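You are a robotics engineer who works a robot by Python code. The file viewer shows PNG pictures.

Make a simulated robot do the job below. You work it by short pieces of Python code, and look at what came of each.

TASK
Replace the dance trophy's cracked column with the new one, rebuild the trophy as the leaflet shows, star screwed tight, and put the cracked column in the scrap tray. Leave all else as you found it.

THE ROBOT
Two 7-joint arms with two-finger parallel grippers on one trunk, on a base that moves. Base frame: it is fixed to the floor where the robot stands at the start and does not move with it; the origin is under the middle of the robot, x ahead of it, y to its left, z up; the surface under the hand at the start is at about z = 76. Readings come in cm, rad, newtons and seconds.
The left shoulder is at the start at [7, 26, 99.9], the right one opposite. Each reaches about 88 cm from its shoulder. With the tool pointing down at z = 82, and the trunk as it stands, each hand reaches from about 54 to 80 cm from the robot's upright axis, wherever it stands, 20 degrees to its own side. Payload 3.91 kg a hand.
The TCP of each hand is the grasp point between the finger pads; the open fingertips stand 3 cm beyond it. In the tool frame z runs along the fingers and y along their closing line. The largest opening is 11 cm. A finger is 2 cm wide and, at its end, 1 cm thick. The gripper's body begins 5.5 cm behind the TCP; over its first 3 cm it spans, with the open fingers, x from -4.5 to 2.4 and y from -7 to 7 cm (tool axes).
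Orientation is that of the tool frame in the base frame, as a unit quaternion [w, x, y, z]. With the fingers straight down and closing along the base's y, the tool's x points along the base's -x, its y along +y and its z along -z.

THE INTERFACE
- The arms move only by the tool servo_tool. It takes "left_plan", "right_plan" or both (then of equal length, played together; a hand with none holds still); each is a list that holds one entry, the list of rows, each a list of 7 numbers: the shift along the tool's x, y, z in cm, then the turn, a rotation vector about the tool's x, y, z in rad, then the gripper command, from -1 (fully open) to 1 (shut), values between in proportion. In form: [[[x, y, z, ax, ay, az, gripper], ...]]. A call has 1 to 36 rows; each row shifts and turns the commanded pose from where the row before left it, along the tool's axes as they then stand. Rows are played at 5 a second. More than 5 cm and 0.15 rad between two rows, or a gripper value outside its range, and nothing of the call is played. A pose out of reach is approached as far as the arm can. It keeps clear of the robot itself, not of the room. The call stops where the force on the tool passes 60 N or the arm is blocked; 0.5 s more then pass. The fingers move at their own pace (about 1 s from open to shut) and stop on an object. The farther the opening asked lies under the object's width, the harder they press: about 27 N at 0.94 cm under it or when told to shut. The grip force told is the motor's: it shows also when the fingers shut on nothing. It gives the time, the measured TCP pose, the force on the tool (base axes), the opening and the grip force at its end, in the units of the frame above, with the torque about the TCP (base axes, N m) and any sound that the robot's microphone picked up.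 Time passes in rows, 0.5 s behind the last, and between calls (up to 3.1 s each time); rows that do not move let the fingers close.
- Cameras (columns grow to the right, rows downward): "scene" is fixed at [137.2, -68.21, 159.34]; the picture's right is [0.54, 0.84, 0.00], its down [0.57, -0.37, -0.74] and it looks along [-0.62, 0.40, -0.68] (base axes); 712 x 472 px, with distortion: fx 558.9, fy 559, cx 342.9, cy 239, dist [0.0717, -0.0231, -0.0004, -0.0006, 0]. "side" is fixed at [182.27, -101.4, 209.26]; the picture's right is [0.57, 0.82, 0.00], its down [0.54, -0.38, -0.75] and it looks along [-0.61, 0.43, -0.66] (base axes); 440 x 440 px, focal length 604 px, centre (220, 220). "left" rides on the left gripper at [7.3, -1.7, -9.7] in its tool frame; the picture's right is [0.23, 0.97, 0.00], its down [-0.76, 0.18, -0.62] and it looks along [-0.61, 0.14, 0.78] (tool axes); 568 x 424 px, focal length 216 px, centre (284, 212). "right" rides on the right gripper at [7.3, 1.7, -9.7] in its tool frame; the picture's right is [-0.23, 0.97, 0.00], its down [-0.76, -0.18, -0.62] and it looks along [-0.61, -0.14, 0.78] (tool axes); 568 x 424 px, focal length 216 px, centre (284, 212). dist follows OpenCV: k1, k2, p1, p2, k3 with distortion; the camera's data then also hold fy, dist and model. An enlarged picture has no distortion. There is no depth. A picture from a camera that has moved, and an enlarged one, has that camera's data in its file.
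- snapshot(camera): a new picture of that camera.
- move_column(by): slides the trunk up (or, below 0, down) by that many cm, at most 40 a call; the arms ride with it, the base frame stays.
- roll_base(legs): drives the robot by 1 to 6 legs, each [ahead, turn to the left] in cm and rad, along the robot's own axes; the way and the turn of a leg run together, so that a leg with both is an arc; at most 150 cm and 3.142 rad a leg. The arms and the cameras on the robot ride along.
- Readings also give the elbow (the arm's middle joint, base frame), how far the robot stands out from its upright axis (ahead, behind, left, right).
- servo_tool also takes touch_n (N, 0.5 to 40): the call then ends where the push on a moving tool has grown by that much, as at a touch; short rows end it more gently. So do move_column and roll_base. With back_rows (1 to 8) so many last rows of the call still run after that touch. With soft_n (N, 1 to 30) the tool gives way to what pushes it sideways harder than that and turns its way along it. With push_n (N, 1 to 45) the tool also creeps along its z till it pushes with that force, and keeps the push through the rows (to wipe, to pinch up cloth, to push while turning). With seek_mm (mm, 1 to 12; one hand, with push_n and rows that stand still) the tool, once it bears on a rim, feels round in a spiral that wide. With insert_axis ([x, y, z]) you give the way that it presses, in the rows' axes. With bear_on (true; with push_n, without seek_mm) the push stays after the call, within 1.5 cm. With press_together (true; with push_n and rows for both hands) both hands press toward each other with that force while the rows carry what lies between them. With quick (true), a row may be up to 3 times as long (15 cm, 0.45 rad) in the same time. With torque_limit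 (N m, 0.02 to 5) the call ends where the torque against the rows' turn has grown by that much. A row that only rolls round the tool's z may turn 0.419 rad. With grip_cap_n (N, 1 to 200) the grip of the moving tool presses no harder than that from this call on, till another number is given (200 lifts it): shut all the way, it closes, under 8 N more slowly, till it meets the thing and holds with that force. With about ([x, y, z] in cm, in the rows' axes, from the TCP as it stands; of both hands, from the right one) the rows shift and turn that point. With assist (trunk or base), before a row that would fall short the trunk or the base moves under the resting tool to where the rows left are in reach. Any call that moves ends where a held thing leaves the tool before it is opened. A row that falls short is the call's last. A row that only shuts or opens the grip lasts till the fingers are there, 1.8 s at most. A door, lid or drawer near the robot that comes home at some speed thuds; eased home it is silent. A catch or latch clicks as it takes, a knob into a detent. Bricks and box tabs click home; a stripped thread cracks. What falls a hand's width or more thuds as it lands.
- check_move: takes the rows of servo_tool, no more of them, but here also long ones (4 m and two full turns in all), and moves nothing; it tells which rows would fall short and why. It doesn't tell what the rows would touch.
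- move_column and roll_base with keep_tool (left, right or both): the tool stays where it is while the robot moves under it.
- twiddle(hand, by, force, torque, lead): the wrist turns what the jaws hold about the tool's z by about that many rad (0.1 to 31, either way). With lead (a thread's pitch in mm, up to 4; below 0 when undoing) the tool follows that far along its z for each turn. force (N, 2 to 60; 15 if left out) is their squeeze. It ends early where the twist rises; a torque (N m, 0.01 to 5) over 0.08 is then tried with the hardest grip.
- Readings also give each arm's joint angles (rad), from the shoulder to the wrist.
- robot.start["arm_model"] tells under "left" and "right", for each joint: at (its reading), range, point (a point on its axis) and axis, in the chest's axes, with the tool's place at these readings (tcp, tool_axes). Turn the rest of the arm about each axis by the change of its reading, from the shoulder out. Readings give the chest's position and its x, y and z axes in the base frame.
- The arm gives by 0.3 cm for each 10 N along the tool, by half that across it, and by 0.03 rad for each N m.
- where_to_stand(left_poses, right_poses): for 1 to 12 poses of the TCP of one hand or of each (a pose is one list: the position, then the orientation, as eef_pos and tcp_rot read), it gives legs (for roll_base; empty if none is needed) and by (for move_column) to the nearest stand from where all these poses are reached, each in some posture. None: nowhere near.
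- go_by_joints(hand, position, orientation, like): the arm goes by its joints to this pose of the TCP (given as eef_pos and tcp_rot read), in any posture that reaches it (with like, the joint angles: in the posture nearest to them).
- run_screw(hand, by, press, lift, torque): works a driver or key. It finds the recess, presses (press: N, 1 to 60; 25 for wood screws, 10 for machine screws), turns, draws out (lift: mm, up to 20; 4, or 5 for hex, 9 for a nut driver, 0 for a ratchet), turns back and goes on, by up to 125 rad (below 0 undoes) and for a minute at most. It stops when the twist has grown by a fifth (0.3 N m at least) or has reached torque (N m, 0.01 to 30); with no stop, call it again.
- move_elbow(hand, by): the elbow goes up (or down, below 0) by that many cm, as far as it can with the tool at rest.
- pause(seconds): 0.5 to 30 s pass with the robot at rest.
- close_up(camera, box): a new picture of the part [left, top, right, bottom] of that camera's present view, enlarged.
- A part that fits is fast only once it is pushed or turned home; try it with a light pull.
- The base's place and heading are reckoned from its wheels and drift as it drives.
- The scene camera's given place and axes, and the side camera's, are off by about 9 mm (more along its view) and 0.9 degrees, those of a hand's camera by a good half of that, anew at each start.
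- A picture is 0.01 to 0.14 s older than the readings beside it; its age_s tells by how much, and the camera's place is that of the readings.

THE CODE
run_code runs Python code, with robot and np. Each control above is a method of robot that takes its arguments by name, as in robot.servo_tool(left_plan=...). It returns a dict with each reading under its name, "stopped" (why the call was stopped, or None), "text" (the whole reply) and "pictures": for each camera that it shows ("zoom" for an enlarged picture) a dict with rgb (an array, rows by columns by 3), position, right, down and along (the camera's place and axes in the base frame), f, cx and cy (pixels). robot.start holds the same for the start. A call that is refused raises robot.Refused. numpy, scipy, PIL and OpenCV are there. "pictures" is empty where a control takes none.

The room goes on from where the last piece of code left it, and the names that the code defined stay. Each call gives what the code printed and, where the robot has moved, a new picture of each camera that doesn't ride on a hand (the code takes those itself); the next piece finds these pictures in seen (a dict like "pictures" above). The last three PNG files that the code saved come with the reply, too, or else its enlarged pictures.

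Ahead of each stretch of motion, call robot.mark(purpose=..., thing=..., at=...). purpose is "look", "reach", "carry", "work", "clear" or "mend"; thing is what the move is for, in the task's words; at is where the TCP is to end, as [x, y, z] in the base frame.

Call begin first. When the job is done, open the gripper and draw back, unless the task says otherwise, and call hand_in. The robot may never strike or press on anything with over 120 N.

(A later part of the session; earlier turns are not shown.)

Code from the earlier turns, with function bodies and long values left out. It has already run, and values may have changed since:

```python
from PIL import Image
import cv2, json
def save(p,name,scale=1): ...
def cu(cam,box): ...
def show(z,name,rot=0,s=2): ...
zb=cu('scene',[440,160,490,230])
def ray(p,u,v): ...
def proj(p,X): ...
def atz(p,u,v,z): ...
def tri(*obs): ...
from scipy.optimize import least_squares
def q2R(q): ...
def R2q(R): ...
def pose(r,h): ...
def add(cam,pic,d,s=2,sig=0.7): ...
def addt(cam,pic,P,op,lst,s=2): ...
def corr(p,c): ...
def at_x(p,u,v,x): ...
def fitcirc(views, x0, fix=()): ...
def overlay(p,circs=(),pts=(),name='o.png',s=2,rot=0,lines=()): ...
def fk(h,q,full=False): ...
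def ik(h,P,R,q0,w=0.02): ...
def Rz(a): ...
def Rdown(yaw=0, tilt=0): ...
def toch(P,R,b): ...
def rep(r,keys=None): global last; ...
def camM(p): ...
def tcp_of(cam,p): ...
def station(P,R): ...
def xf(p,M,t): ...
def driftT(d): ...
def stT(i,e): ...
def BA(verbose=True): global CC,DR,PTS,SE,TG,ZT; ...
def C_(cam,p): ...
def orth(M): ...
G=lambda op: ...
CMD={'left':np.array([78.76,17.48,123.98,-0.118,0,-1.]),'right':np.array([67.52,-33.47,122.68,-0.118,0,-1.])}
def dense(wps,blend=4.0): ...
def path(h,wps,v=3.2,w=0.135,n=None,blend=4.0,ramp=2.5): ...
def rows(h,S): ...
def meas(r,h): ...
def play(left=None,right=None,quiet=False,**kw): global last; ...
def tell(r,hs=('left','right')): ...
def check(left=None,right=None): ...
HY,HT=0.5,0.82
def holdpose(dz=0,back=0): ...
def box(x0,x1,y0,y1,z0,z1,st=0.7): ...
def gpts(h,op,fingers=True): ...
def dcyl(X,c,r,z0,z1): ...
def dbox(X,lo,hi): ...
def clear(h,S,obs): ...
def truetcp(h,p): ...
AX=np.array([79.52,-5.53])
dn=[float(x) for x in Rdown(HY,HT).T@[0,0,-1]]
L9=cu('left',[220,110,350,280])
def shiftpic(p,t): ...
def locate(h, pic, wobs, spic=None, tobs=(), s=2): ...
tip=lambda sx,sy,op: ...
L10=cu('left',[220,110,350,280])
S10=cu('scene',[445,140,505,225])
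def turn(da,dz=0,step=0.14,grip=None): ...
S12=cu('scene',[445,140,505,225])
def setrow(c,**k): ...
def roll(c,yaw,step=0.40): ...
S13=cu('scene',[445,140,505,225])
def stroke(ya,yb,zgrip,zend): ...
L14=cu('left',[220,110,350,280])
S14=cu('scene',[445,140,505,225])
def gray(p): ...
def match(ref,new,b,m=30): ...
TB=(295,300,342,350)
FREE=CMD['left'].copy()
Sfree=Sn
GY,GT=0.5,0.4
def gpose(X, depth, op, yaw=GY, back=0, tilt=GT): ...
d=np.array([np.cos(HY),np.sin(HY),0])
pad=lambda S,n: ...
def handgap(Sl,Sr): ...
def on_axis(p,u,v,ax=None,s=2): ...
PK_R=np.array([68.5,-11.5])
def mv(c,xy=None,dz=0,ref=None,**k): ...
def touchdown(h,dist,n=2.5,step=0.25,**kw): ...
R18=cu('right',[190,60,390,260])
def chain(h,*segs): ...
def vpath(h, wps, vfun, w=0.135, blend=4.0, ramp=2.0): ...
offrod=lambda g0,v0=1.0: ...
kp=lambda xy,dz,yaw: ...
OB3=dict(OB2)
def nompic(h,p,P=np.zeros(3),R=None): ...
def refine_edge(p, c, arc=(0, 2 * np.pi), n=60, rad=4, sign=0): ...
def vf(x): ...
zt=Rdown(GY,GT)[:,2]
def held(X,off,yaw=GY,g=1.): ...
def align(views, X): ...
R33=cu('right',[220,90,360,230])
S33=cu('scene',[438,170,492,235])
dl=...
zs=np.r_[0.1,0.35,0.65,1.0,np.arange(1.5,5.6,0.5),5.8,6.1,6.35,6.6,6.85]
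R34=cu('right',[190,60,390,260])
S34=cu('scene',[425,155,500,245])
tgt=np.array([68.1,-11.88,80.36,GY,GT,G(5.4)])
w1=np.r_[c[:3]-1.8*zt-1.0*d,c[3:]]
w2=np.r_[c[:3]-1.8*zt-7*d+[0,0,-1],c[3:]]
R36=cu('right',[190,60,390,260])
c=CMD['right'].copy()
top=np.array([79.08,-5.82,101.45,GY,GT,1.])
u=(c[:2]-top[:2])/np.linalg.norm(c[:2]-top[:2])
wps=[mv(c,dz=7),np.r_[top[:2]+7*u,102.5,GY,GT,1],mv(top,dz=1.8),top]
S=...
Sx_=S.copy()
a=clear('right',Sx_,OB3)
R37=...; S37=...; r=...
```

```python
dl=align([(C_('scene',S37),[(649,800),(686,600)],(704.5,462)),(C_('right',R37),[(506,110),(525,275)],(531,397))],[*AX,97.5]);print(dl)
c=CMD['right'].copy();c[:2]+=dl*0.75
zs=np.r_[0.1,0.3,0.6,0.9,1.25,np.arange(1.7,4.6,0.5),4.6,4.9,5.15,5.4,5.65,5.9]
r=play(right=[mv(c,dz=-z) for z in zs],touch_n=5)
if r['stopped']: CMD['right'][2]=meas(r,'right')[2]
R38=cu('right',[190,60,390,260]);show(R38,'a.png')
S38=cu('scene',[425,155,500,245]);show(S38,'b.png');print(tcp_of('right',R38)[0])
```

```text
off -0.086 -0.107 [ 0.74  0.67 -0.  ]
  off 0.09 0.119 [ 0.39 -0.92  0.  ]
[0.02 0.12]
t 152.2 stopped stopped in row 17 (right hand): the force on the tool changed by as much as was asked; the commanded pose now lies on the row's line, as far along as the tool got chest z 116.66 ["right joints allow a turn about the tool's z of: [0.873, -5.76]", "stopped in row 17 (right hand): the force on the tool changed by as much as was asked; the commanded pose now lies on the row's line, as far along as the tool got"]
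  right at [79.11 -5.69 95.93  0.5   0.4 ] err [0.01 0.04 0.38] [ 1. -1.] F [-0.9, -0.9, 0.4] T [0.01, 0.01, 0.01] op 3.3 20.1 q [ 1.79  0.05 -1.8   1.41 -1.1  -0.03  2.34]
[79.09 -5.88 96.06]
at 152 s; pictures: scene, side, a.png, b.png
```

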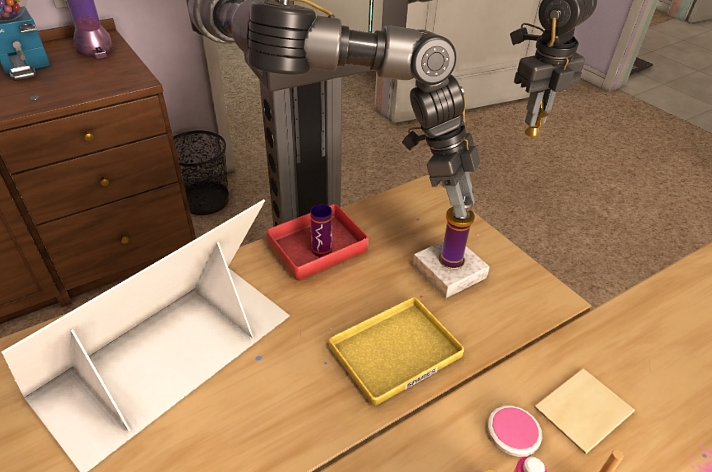

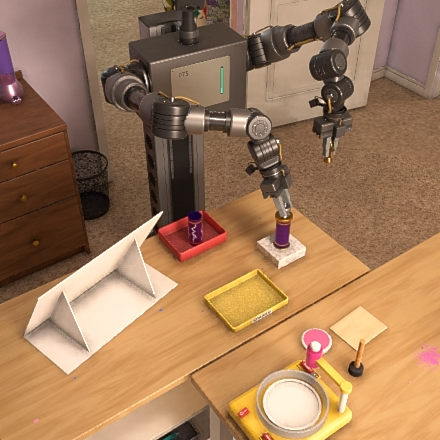

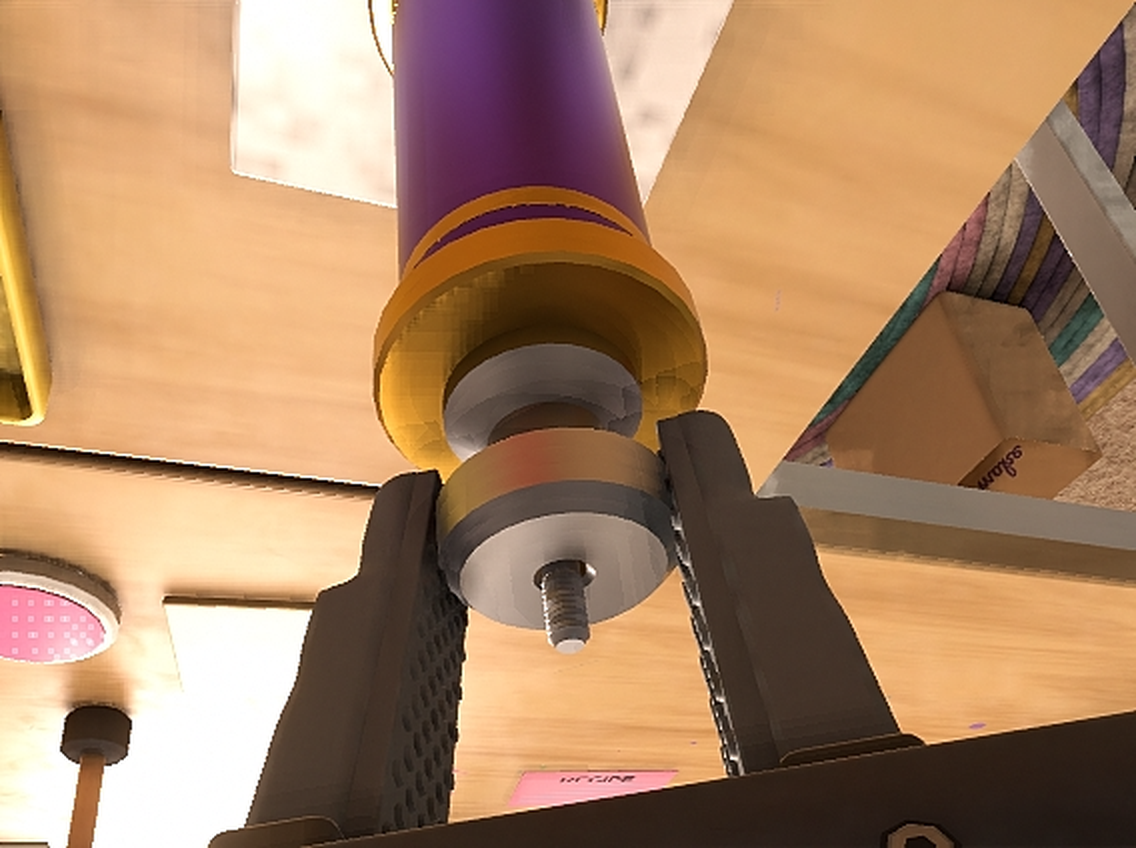

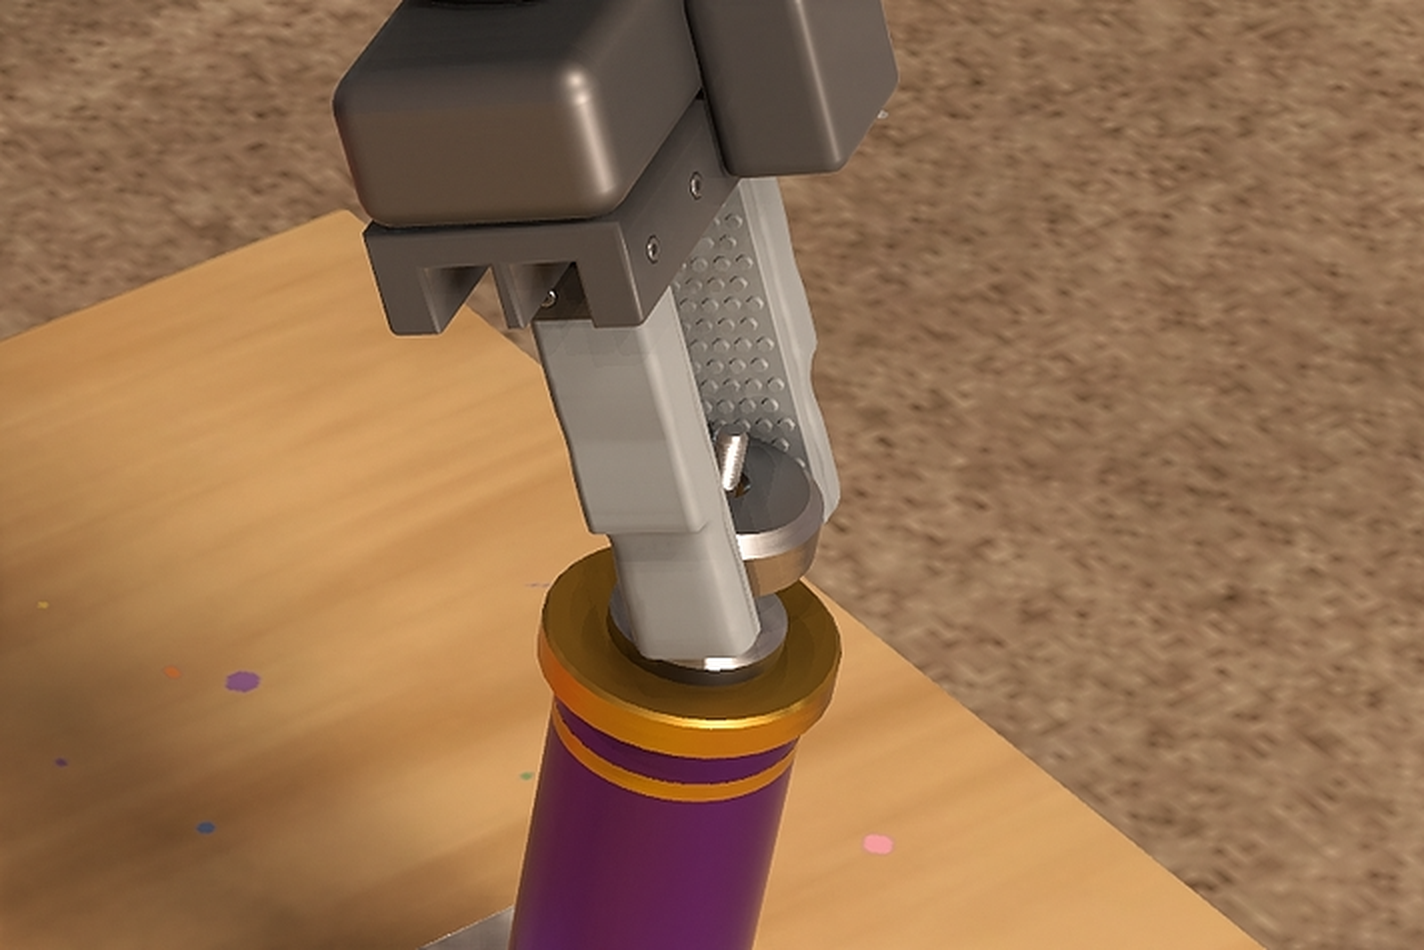

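```python
CMD['right'][:3]+=[0,-0.03,0.06]
c=setrow(CMD['right'],g=G(6.0))
robot.mark(purpose='clear',thing='the silver riser',at=[float(x) for x in c[:3]-1*zt-5*d])
r=play(right=[c],quiet=True)
w1=np.r_[c[:3]-0.8*zt-4.5*d,GY,0.45,G(6.4)];w2=np.r_[holdpose(5,2.8)[:3],HY,0.76,G(6.6)];hp=holdpose(1.0)
Sr=vpath('right',[w1,w2,hp],lambda x:min(2.2,0.7+0.3*np.linalg.norm(x[:3]-hp[:3])),blend=[2.5,2])
OVER=setrow(FREE,z=102.3)
Sl=vpath('left',[setrow(OVER,z=105),OVER],lambda x:min(2.8,0.7+0.4*np.linalg.norm(x[:3]-OVER[:3])),blend=[2.2])
lead=3;n=max(len(Sr),len(Sl)+lead)
Sl=np.vstack([[CMD['left']]*(n-len(Sl)),Sl]);Sr=pad(Sr,n)
OB3['riser']=(AX,1.8,91.7,95.2);a=clear('right',Sr,OB3);g=handgap(Sl,Sr);print(n,g)
print([(round(float(np.hypot(*(s[:2]-AX))),1),round(float(s[2]-5.3),1)) for s in Sl])
robot.mark(purpose='carry',thing='the star, onto the rod (the right hand goes to steady the base)',at=[float(x) for x in OVER[:3]])
if min(v[0] for k,v in a.items() if k!='table')>0.7 and g.min()>4:
    r=play(Sl,Sr)
    L40=cu('left',[220,70,350,240]);show(L40,'a.png')
    S40=cu('scene',[445,150,500,225]);show(S40,'b.png');print(tcp_of('left',L40)[0])
```

```text
right {'star': (2.73, 0), 'base': (1.13, 11), 'scrap': (3.77, 14), 'old': (6.69, 7), 'col': (1.13, 11), 'cap': (1.29, 0), 'riser': (1.23, 0), 'leaf': (20.93, 7), 'table': (4.63, 11)}
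15 [11.95 13.12 14.76 15.53 14.99 13.54 12.62 11.76 10.34  8.92  8.14  7.47  6.54  5.95  5.76]
[(21.0, 100.7), (21.0, 100.7), (21.0, 100.7), (20.0, 100.7), (17.7, 100.5), (15.0, 100.4), (12.3, 100.3), (9.7, 100.2), (7.0, 100.0), (4.3, 99.9), (2.0, 99.8), (0.4, 99.3), (0.0, 98.1), (0.0, 97.3), (0.0, 97.0)]
t 156.1 stopped None chest z 116.7 ["left joints allow a turn about the tool's z of: [5.934, -0.524]", "right joints allow a turn about the tool's z of: [2.443, -5.411]"]
  left at [ 79.68  -5.43 102.16  -0.19   0.  ] err [ 0.16  0.1  -0.14] [4. 2.] F [-0.3, 0.0, -0.3] T [0.04, 0.0, 0.01] op 1.31 27.7 q [ 2.   -0.16 -2.16  0.99 -1.25  0.71  2.63]
  right at [76.31 -7.21 83.43  0.5   0.82] err [0.08 0.12 0.12] [-2. -3.] F [0.1, 0.2, -0.7] T [0.01, -0.02, -0.02] op 6.58 0.1 q [ 1.45  0.29 -1.93  1.75 -0.5  -0.72  2.07]
[ 79.63  -5.37 102.3 ]
at 156 s; pictures: scene, side, a.png, b.png
```

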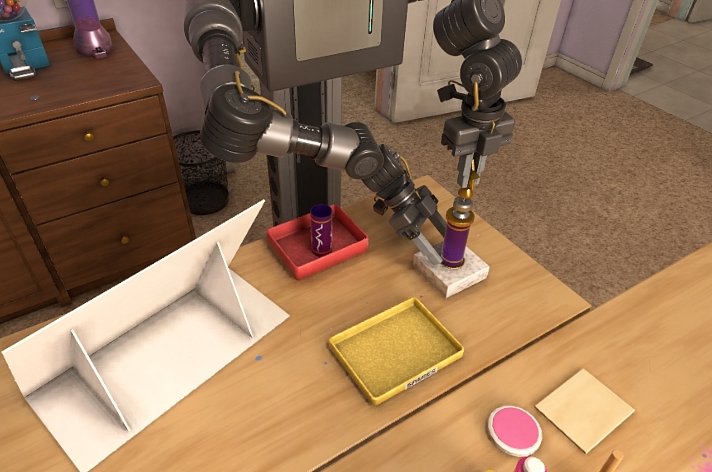

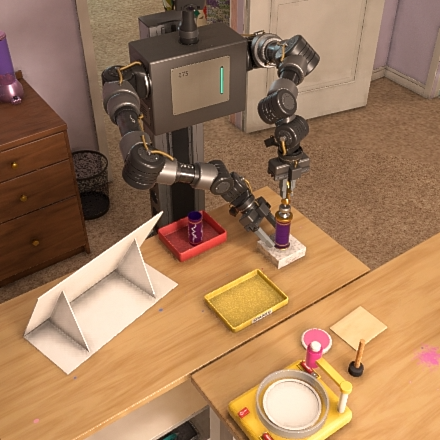

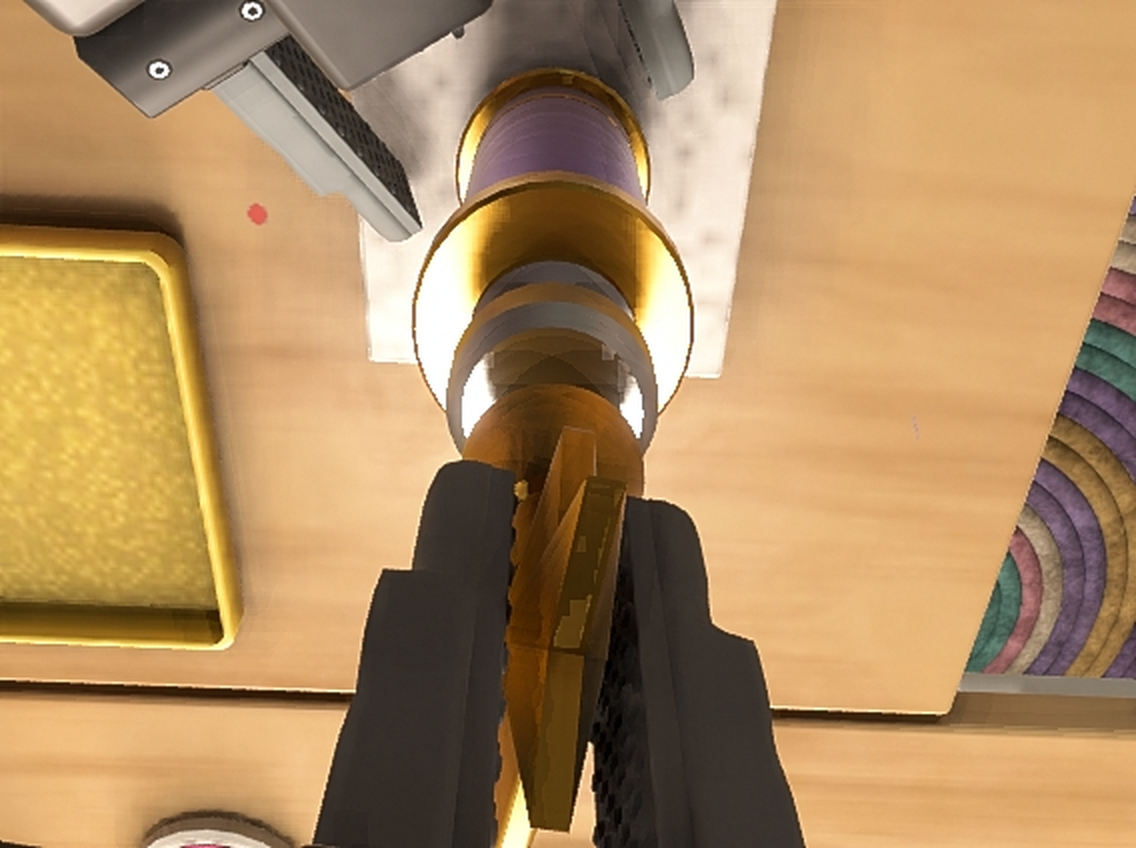

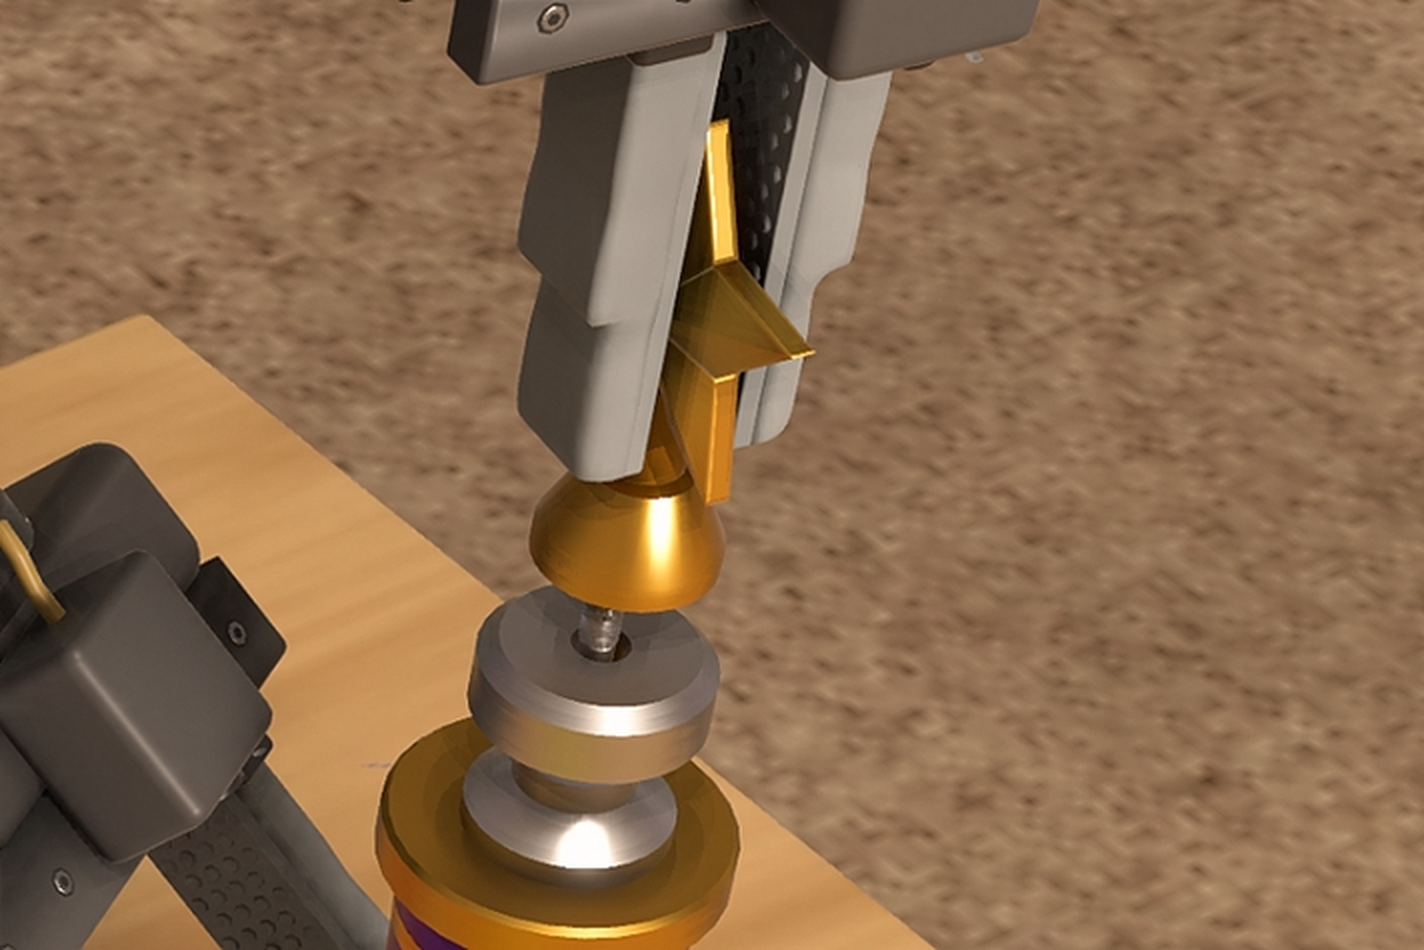

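```python
robot.mark(purpose='work',thing="the trophy's base (hold it down)",at=[76.3,-7.25,82.4])
c=CMD['right'].copy()
r=play(right=[mv(c,dz=-0.4)]+[mv(c,dz=-0.75)]*7,push_n=20,bear_on=True,insert_axis=dn)
L41=cu('left',[250,120,320,200]);show(L41,'a.png')
S41=cu('scene',[445,150,500,225]);S41c=C_('scene',S41)
print('shift',match(S40,S41,(265,245,365,305),8))
cone=[(529,540),(540,575),(580,603),(640,612),(690,600),(720,570),(725,550)]
for z in (96.8,96.9,97.0): print(fitcirc([(S41c,cone,2)],[*AX,z,1.46],fix=(2,)))
print('tight cone at start',fitcirc([(C_('scene',zb),[(468,440),(490,475),(560,494),(615,482),(637,452)],1.6)],[*AX,95.2,1.46],fix=(2,)))
overlay(S41c,[[*AX,96.9,1.46]],lines=[(np.r_[AX,94],np.r_[AX,103])],name='b.png')
```

```text
t 157.8 stopped None chest z 116.63 ["right joints allow a turn about the tool's z of: [2.618, -5.411]"]
  right at [76.25 -7.17 82.54  0.49  0.84] err [ 0.02  0.16 -0.02] [-6. 22.] F [-0.2, -0.1, 19.8] T [0.1, -0.32, -0.01] op 6.58 0.1 q [ 1.41  0.29 -1.93  1.73 -0.43 -0.74  2.02]
shift (array([-2.83, -7.32], dtype=float32), 0.9859793782234192)
(array([79.52, -5.34, 96.8 ,  1.43]), np.float64(0.064))
(array([79.61, -5.45, 96.9 ,  1.43]), np.float64(0.064))
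(array([79.7 , -5.55, 97.  ,  1.43]), np.float64(0.064))
tight cone at start (array([79.52, -5.56, 95.2 ,  1.46]), np.float64(0.052))
at 158 s; pictures: scene, side, a.png, b.png
```

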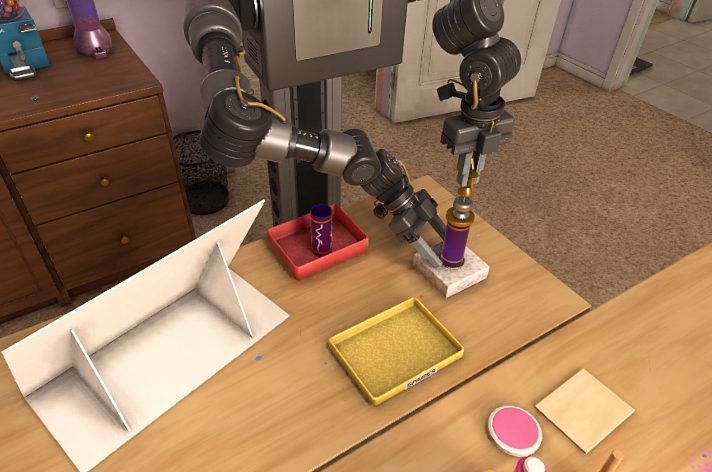

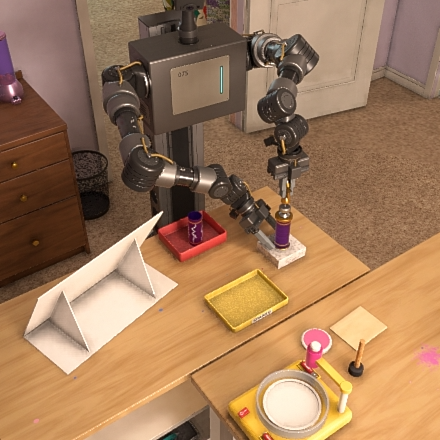

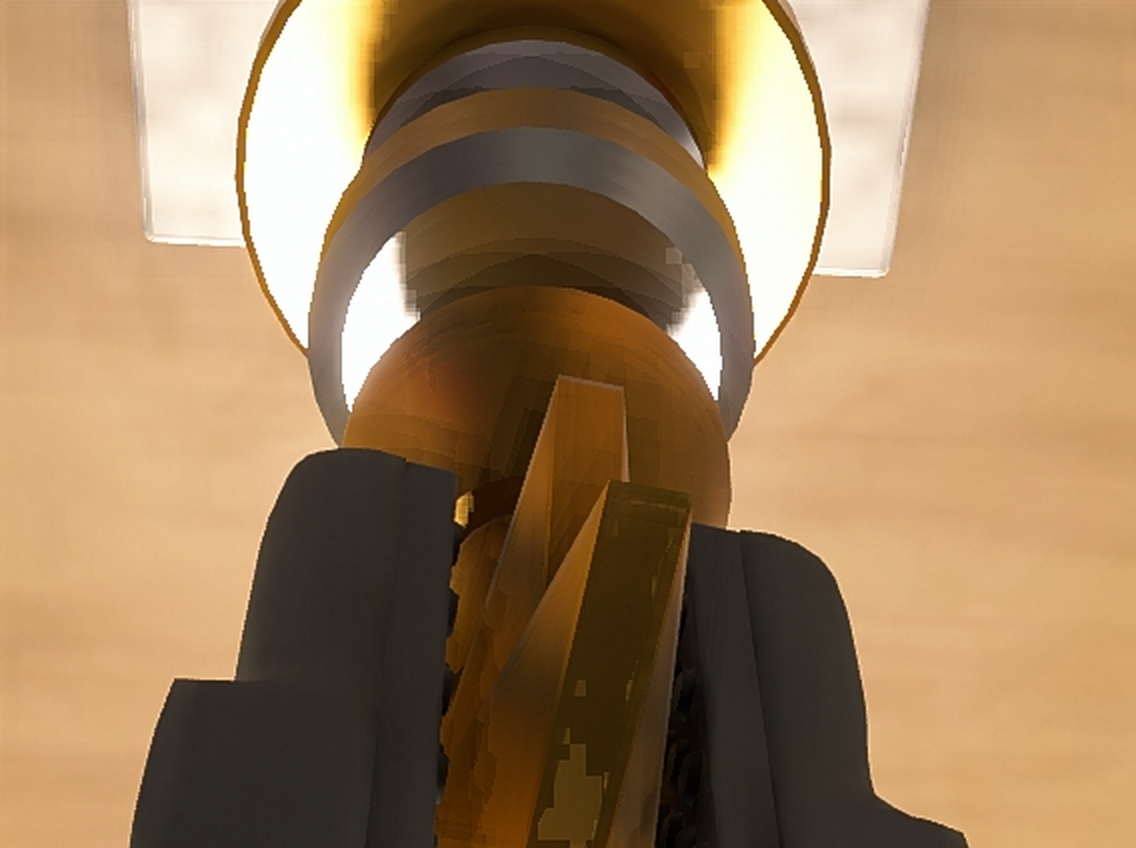

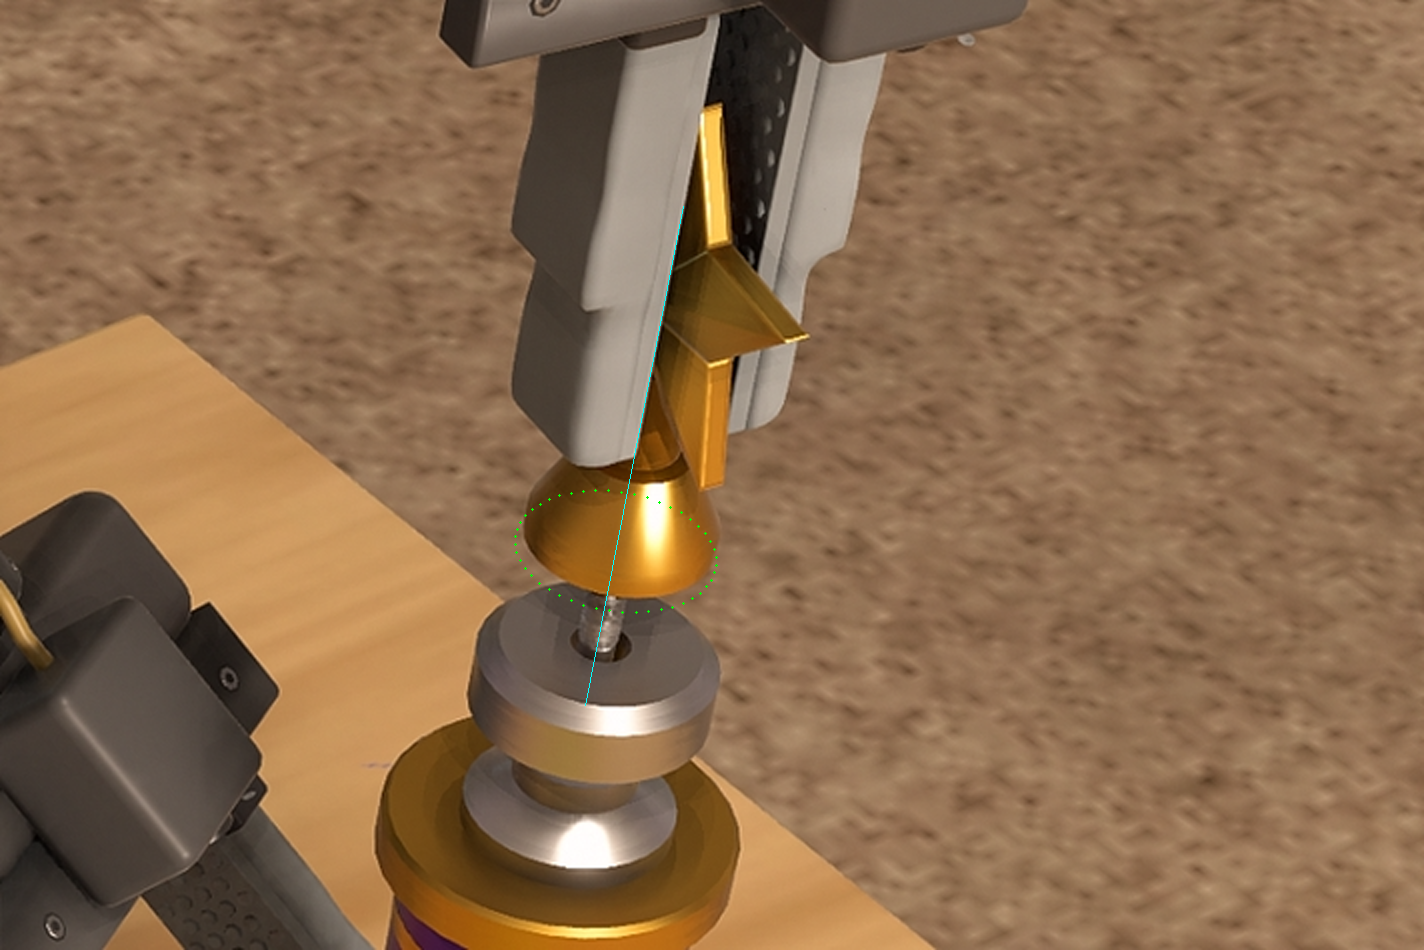

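```python
robot.mark(purpose='carry',thing='the star, onto the rod',at=[*map(float,AX),100.95])
c=CMD['left'].copy();c[:2]+=[-0.04,-0.02]
r=play(left=[mv(c,dz=-z) for z in np.arange(0.15,1.96,0.15)],touch_n=3)
if r['stopped']: CMD['left'][2]=meas(r,'left')[2]
S42=cu('scene',[445,140,505,225]);show(S42,'b.png');L42=cu('left',[220,110,350,280]);show(L42,'a.png')
dd,mx=match(S14,S42,TB);print(dd,mx,'height over tight',0.222-dd[1]/24.8)
```

```text
t 160.8 stopped stopped in row 12 (left hand): the force on the tool changed by as much as was asked; the commanded pose now lies on the row's line, as far along as the tool got chest z 116.64 ["left joints allow a turn about the tool's z of: [5.934, -0.524]", "stopped in row 12 (left hand): the force on the tool changed by as much as was asked; the commanded pose now lies on the row's line, as far along as the tool got"]
  left at [ 79.45  -5.6  100.82  -0.19   0.01] err [-0.03 -0.05  0.47] [2. 6.] F [0.4, -0.6, -0.5] T [-0.04, -0.04, 0.0] op 1.31 26.8 q [ 1.98 -0.15 -2.15  1.   -1.24  0.67  2.65]
[ 0.93 -4.19] 0.9885856509208679 height over tight 0.3910797
at 161 s; pictures: scene, side, b.png, a.png
```

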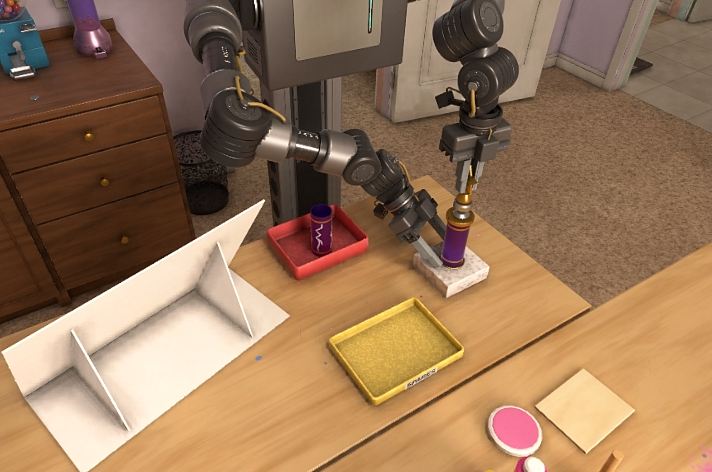

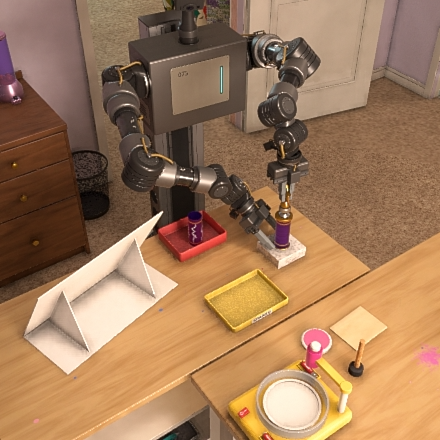

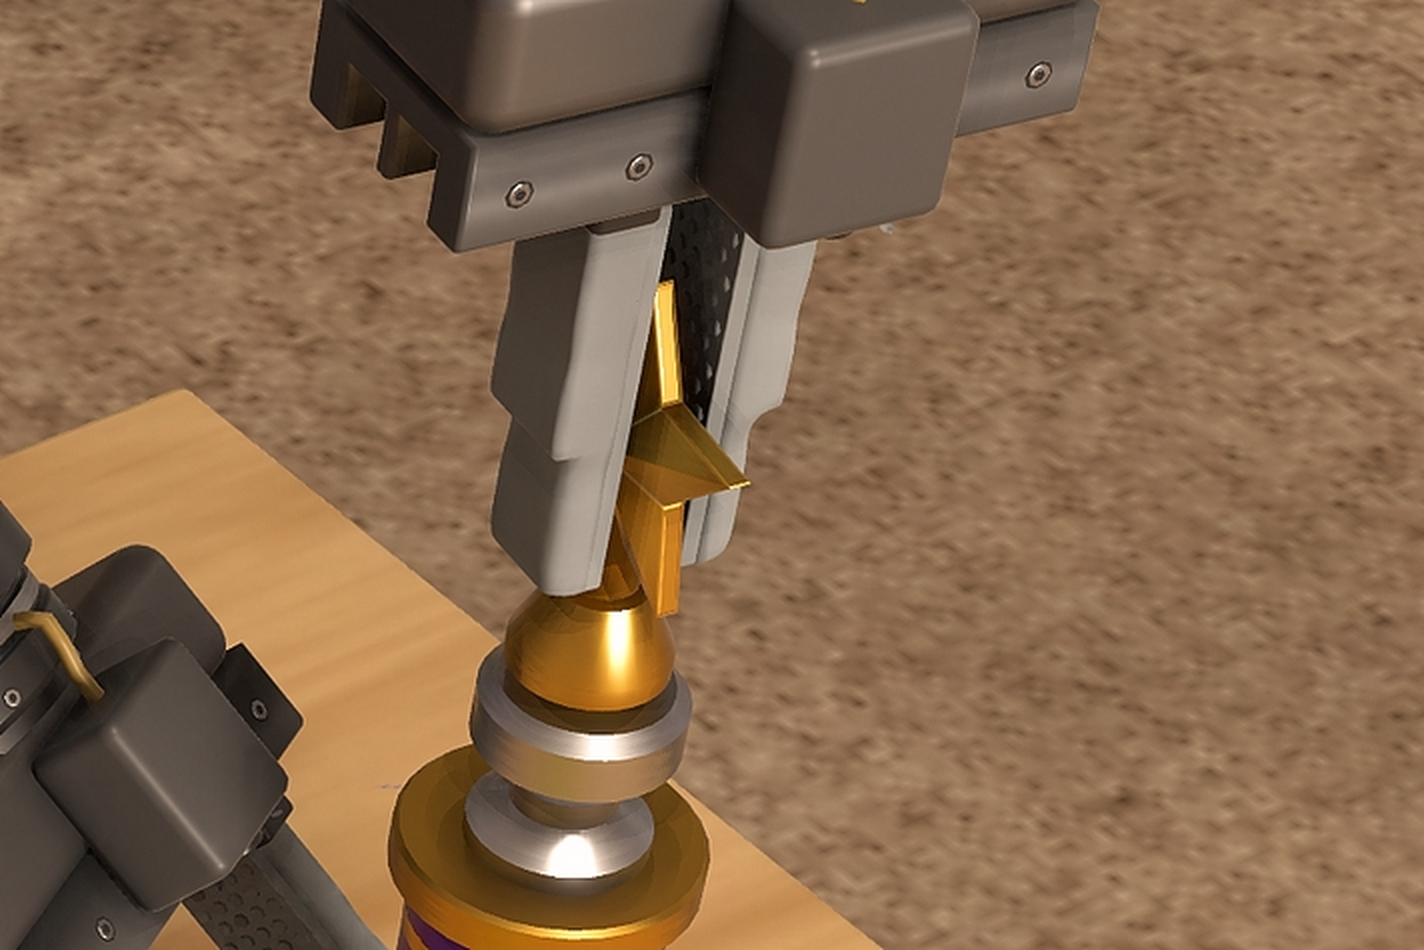

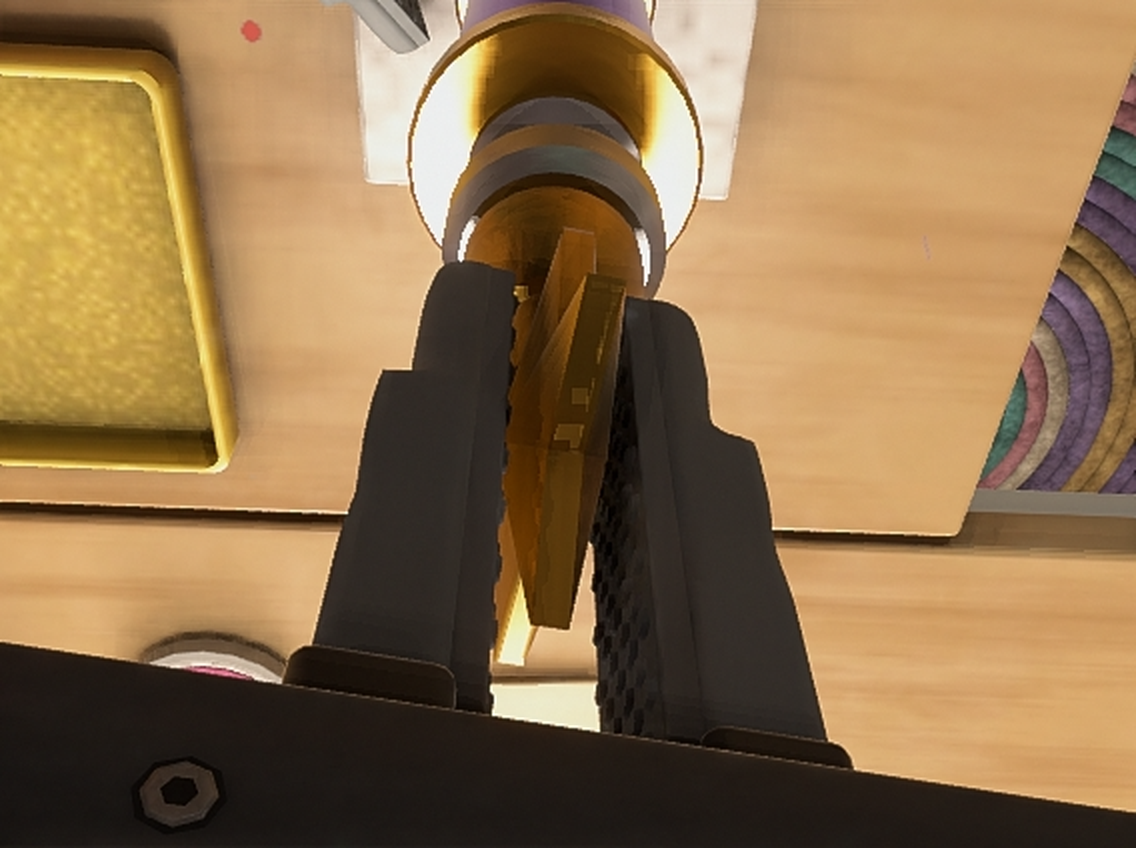

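```python
def starfit(p,top,near,far):
    q=nompic('left',p,R=Rdown(0,0))
    def f(x):
        M=Rz(x[3]);P=[x[:3],x[:3]+M@[-2.83,0,-2.06],x[:3]+M@[2.83,0,-2.06]]
        return np.concatenate([proj(q,X)*2-uv for X,uv in zip(P,(top,near,far))])
    s=least_squares(f,[0,0,2.3,0]);return s.x.round(3),s.fun.round(1)
print(starfit(L42,(550,628),(605,283),(509,664)))
print(starfit(L10,(556,611),(623,266),(505,650)))
print(starfit(L14,(554,612),(612,261),(512,654)))
print(starfit(L9,(549,595),(613,250),(500,638)))
```

```text
(array([0.2 , 0.02, 2.25, 0.03]), array([-0.8, -0.3,  0.4,  0.1,  0.5,  0.3]))
(array([ 0.01,  0.04,  2.19, -0.01]), array([-0.6, -0.2,  0.3,  0. ,  0.4,  0.3]))
(array([-0.08,  0.01,  2.31,  0.03]), array([-0. ,  0.6, -0. , -0.1,  0.1, -0.7]))
(array([-0.09, -0.06,  2.08, -0.01]), array([-1.4, -0.2,  0.7,  0.1,  0.9,  0.2]))
at 161 s; pictures: none, as the robot has not moved
```

```python
robot.mark(purpose='work',thing='the star (screw on)',at=[*map(float,AX),100.5])
c=CMD['left'].copy();off=np.array([0.16,0,0]);A=c[:3]+Rz(c[3])@off
Y1=-4.95;N=33
S=[mv(c,dz=-0.12)]
for i in range(1,N+1):
    y=c[3]+(Y1-c[3])*i/N
    S.append(np.r_[A-Rz(y)@off+[0,0,-0.12-0.076*i/N],y,0,1])
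r=play(left=S,torque_limit=0.15)
if r['stopped']: CMD['left'][3]=meas(r,'left')[3]
S43=cu('scene',[445,140,505,225]);show(S43,'b.png');L43=cu('left',[220,110,350,280]);show(L43,'a.png')
print(r['right_wrist_force'])
```

```text
t 168.1 stopped None chest z 116.66 ["left joints allow a turn about the tool's z of: [1.222, -5.236]"]
  left at [ 79.52  -5.7  100.68  -4.94   0.  ] err [-0.08  0.04  0.06] [5. 2.] F [-3.2, 1.8, 2.7] T [0.02, 0.03, 0.06] op 1.31 26.8 q [ 2.03 -0.17 -2.29  1.06 -1.06  0.78 -1.99]
[-0.1, 0.0, 19.2]
at 168 s; pictures: scene, side, b.png, a.png
```

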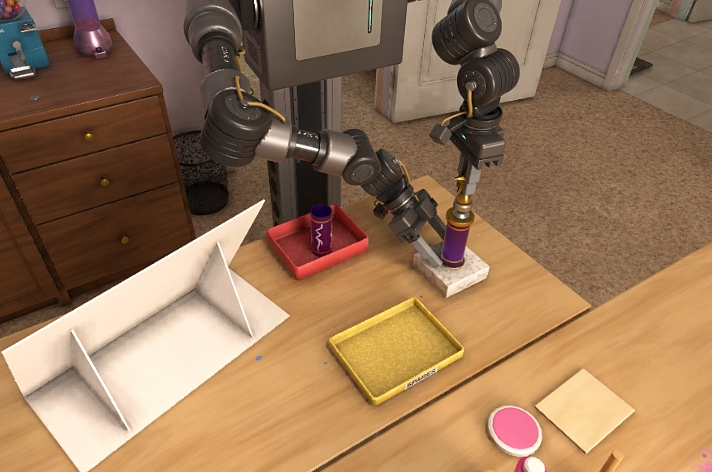

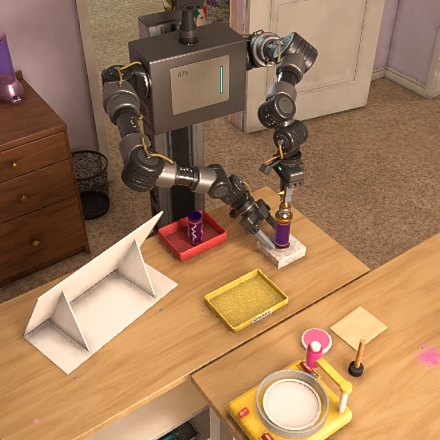

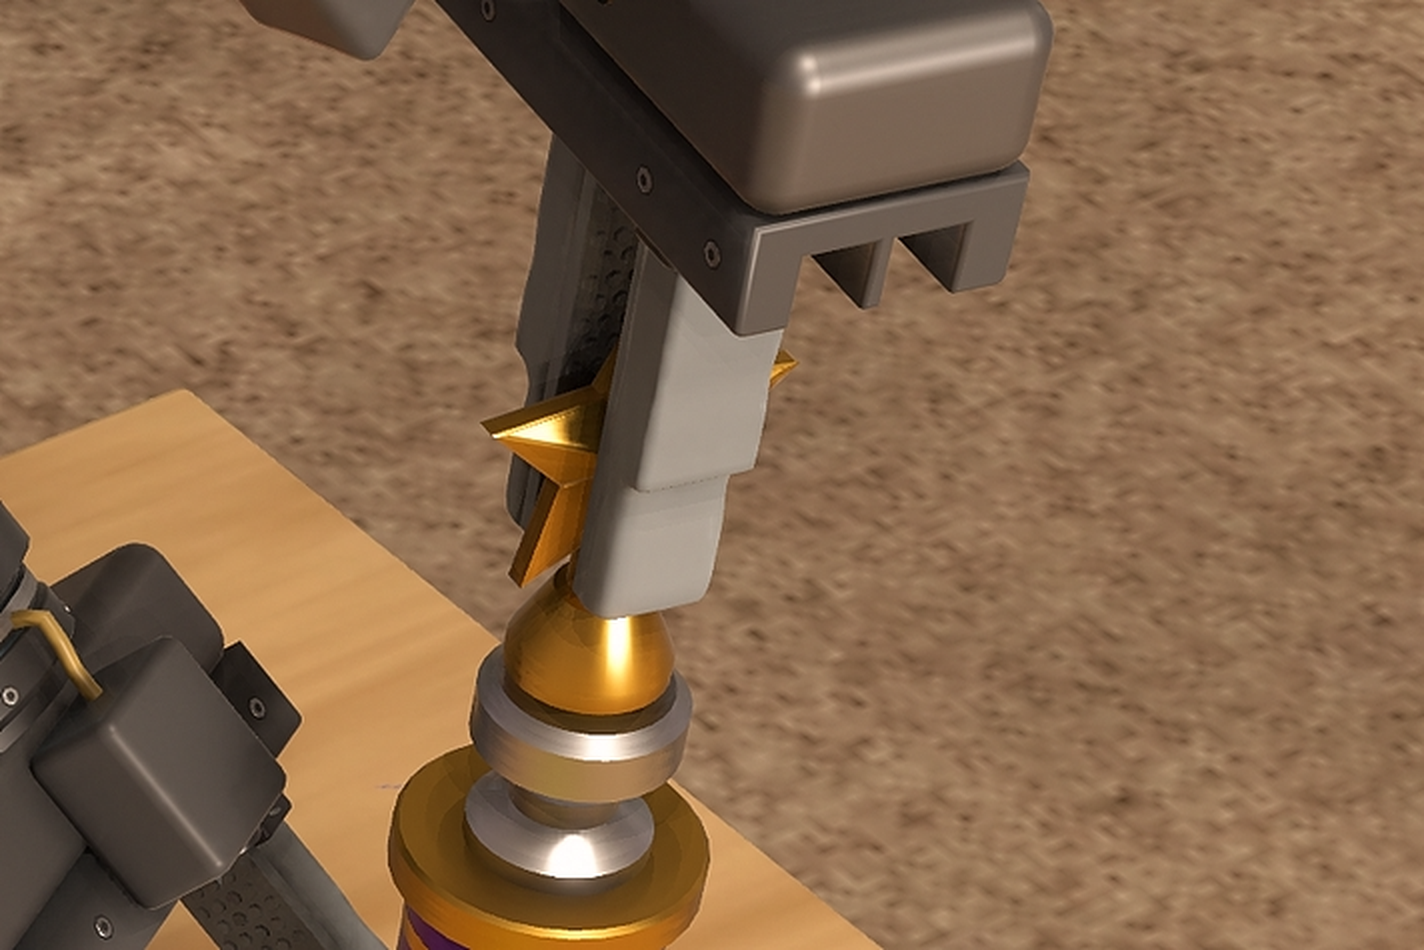

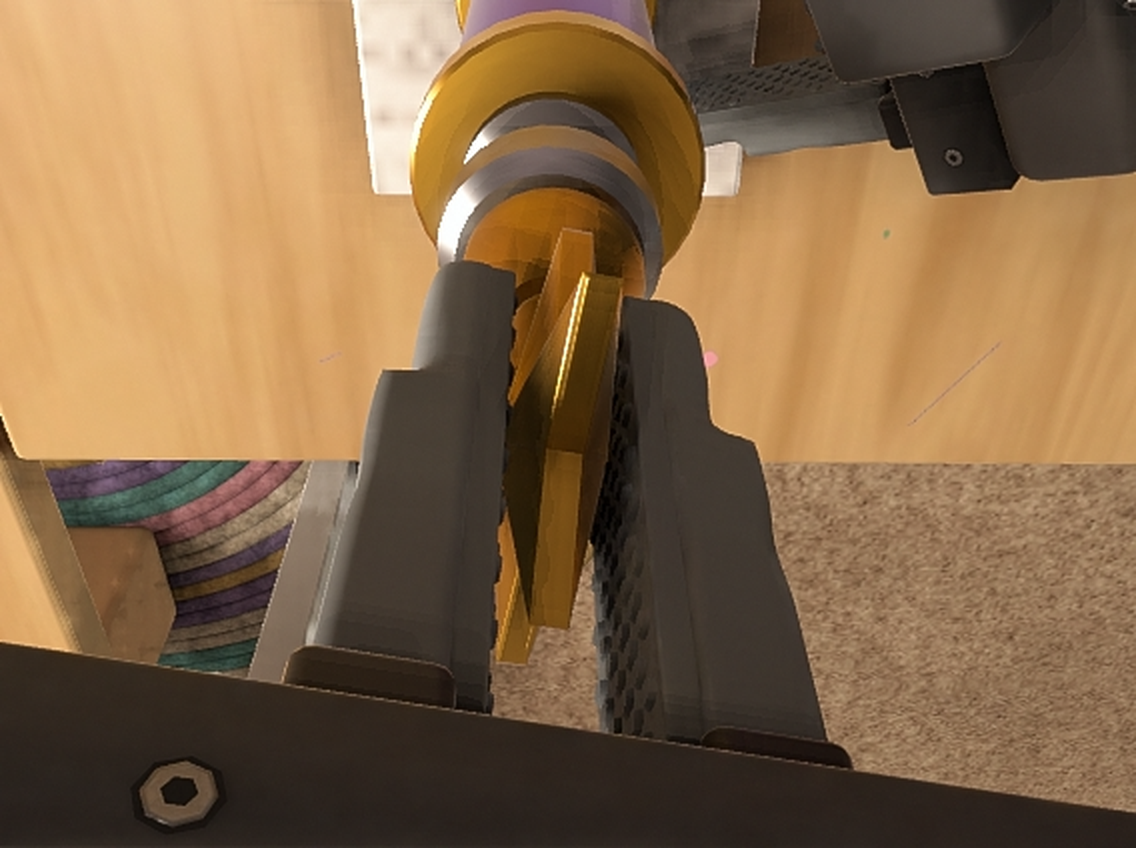

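```python
c=mv(CMD['left'],dz=0.36);c[:2]+=[-0.05,0.03]
r=play(left=[c,c,c])
CB=(262,325,335,362)
S44=cu('scene',[445,140,505,225]);print('cone shift',match(S43,S44,(255,315,335,358),12))
print('vs start of thread',match(S42,S43,(255,320,320,358),12))
```

```text
t 168.8 stopped None chest z 116.65 ["left joints allow a turn about the tool's z of: [1.222, -5.236]"]
  left at [ 79.52  -5.7  100.69  -4.95   0.  ] err [-0.03  0.01 -0.29] [2. 2.] F [-1.7, 0.7, -7.4] T [-0.01, 0.0, 0.01] op 1.31 27.2 q [ 2.03 -0.17 -2.29  1.07 -1.06  0.78 -1.99]
cone shift (array([ 0.01, -0.04], dtype=float32), 0.9993500113487244)
vs start of thread (array([-0.23,  1.83], dtype=float32), 0.9918317794799805)
at 169 s; pictures: scene, side, 222_zoom.png
```

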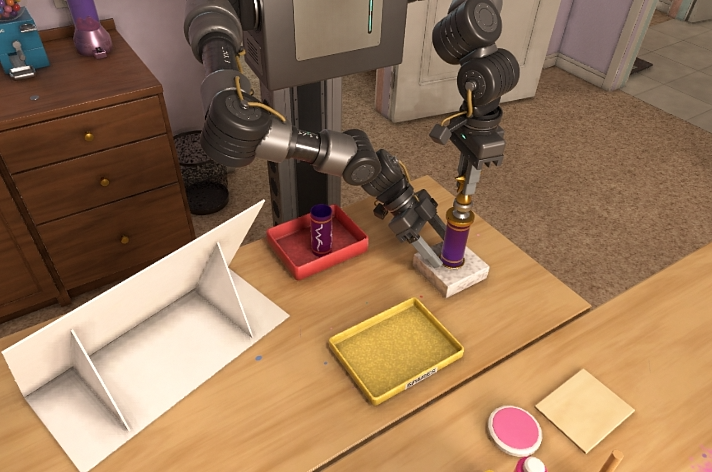

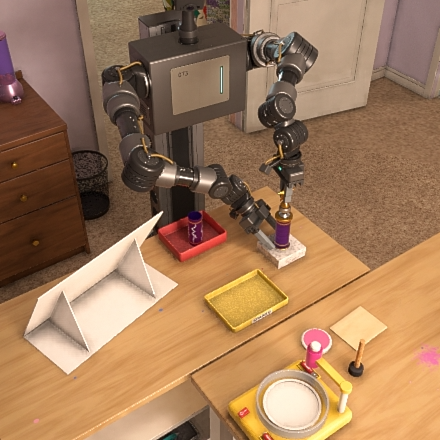

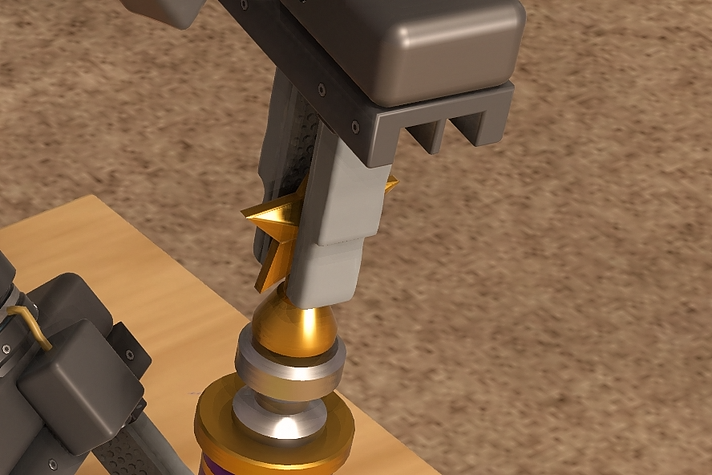

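```python
from scipy.ndimage import map_coordinates
def coneedge(p):
    im=p['rgb'].astype(np.float32);f=im[...,0]-im[...,2]*0.0
    out=[]
    for x in range(278,312):
        col=im[345:372,x,:];g=(col[:-1,0]-col[1:,0])   # bright gold above, darker below
        y0=int(np.argmax(g[:22]));lo=max(0,y0-1);w=np.clip(g[lo:y0+2],0,None)
        out.append(345+1+(w@np.arange(lo,y0+2))/w.sum())
    return np.array(out)
E={n:coneedge(p) for n,p in dict(t0=S10,t022=S12,t072=S13,t222=S14,free=Sfree,start=S42,now=S43,now2=S44).items()}
for n,e in E.items(): print(n,np.median(e-E['t222']).round(2),np.std(e-E['t222']).round(2))
ims=[cv2.resize(p['rgb'][300:385,235:355],None,fx=4,fy=4,interpolation=cv2.INTER_CUBIC) for p in (S10,S13,S14,S42,S43,S44)]
Image.fromarray(np.vstack([np.hstack(ims[:3]),np.hstack(ims[3:])])).save('a.png')
for n,p in dict(t0=S10,t022=S12,t072=S13,start=S42,now=S43).items(): print(n,match(S14,p,(285,318,325,345),12))
```

```text
t0 5.47 0.21
t022 5.08 0.18
t072 3.62 0.18
t222 0.0 0.0
free -4.88 9.9
start -4.14 0.2
now -2.35 0.13
now2 -2.4 0.14
t0 (array([-1.08,  4.93], dtype=float32), 0.9969704151153564)
t022 (array([-1.01,  4.58], dtype=float32), 0.9984399080276489)
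t072 (array([-0.74,  3.43], dtype=float32), 0.9973216652870178)
start (array([ 0.91, -4.21], dtype=float32), 0.9988197088241577)
now (array([ 0.6, -2.2], dtype=float32), 0.9931143522262573)
at 169 s; pictures: a.png
```

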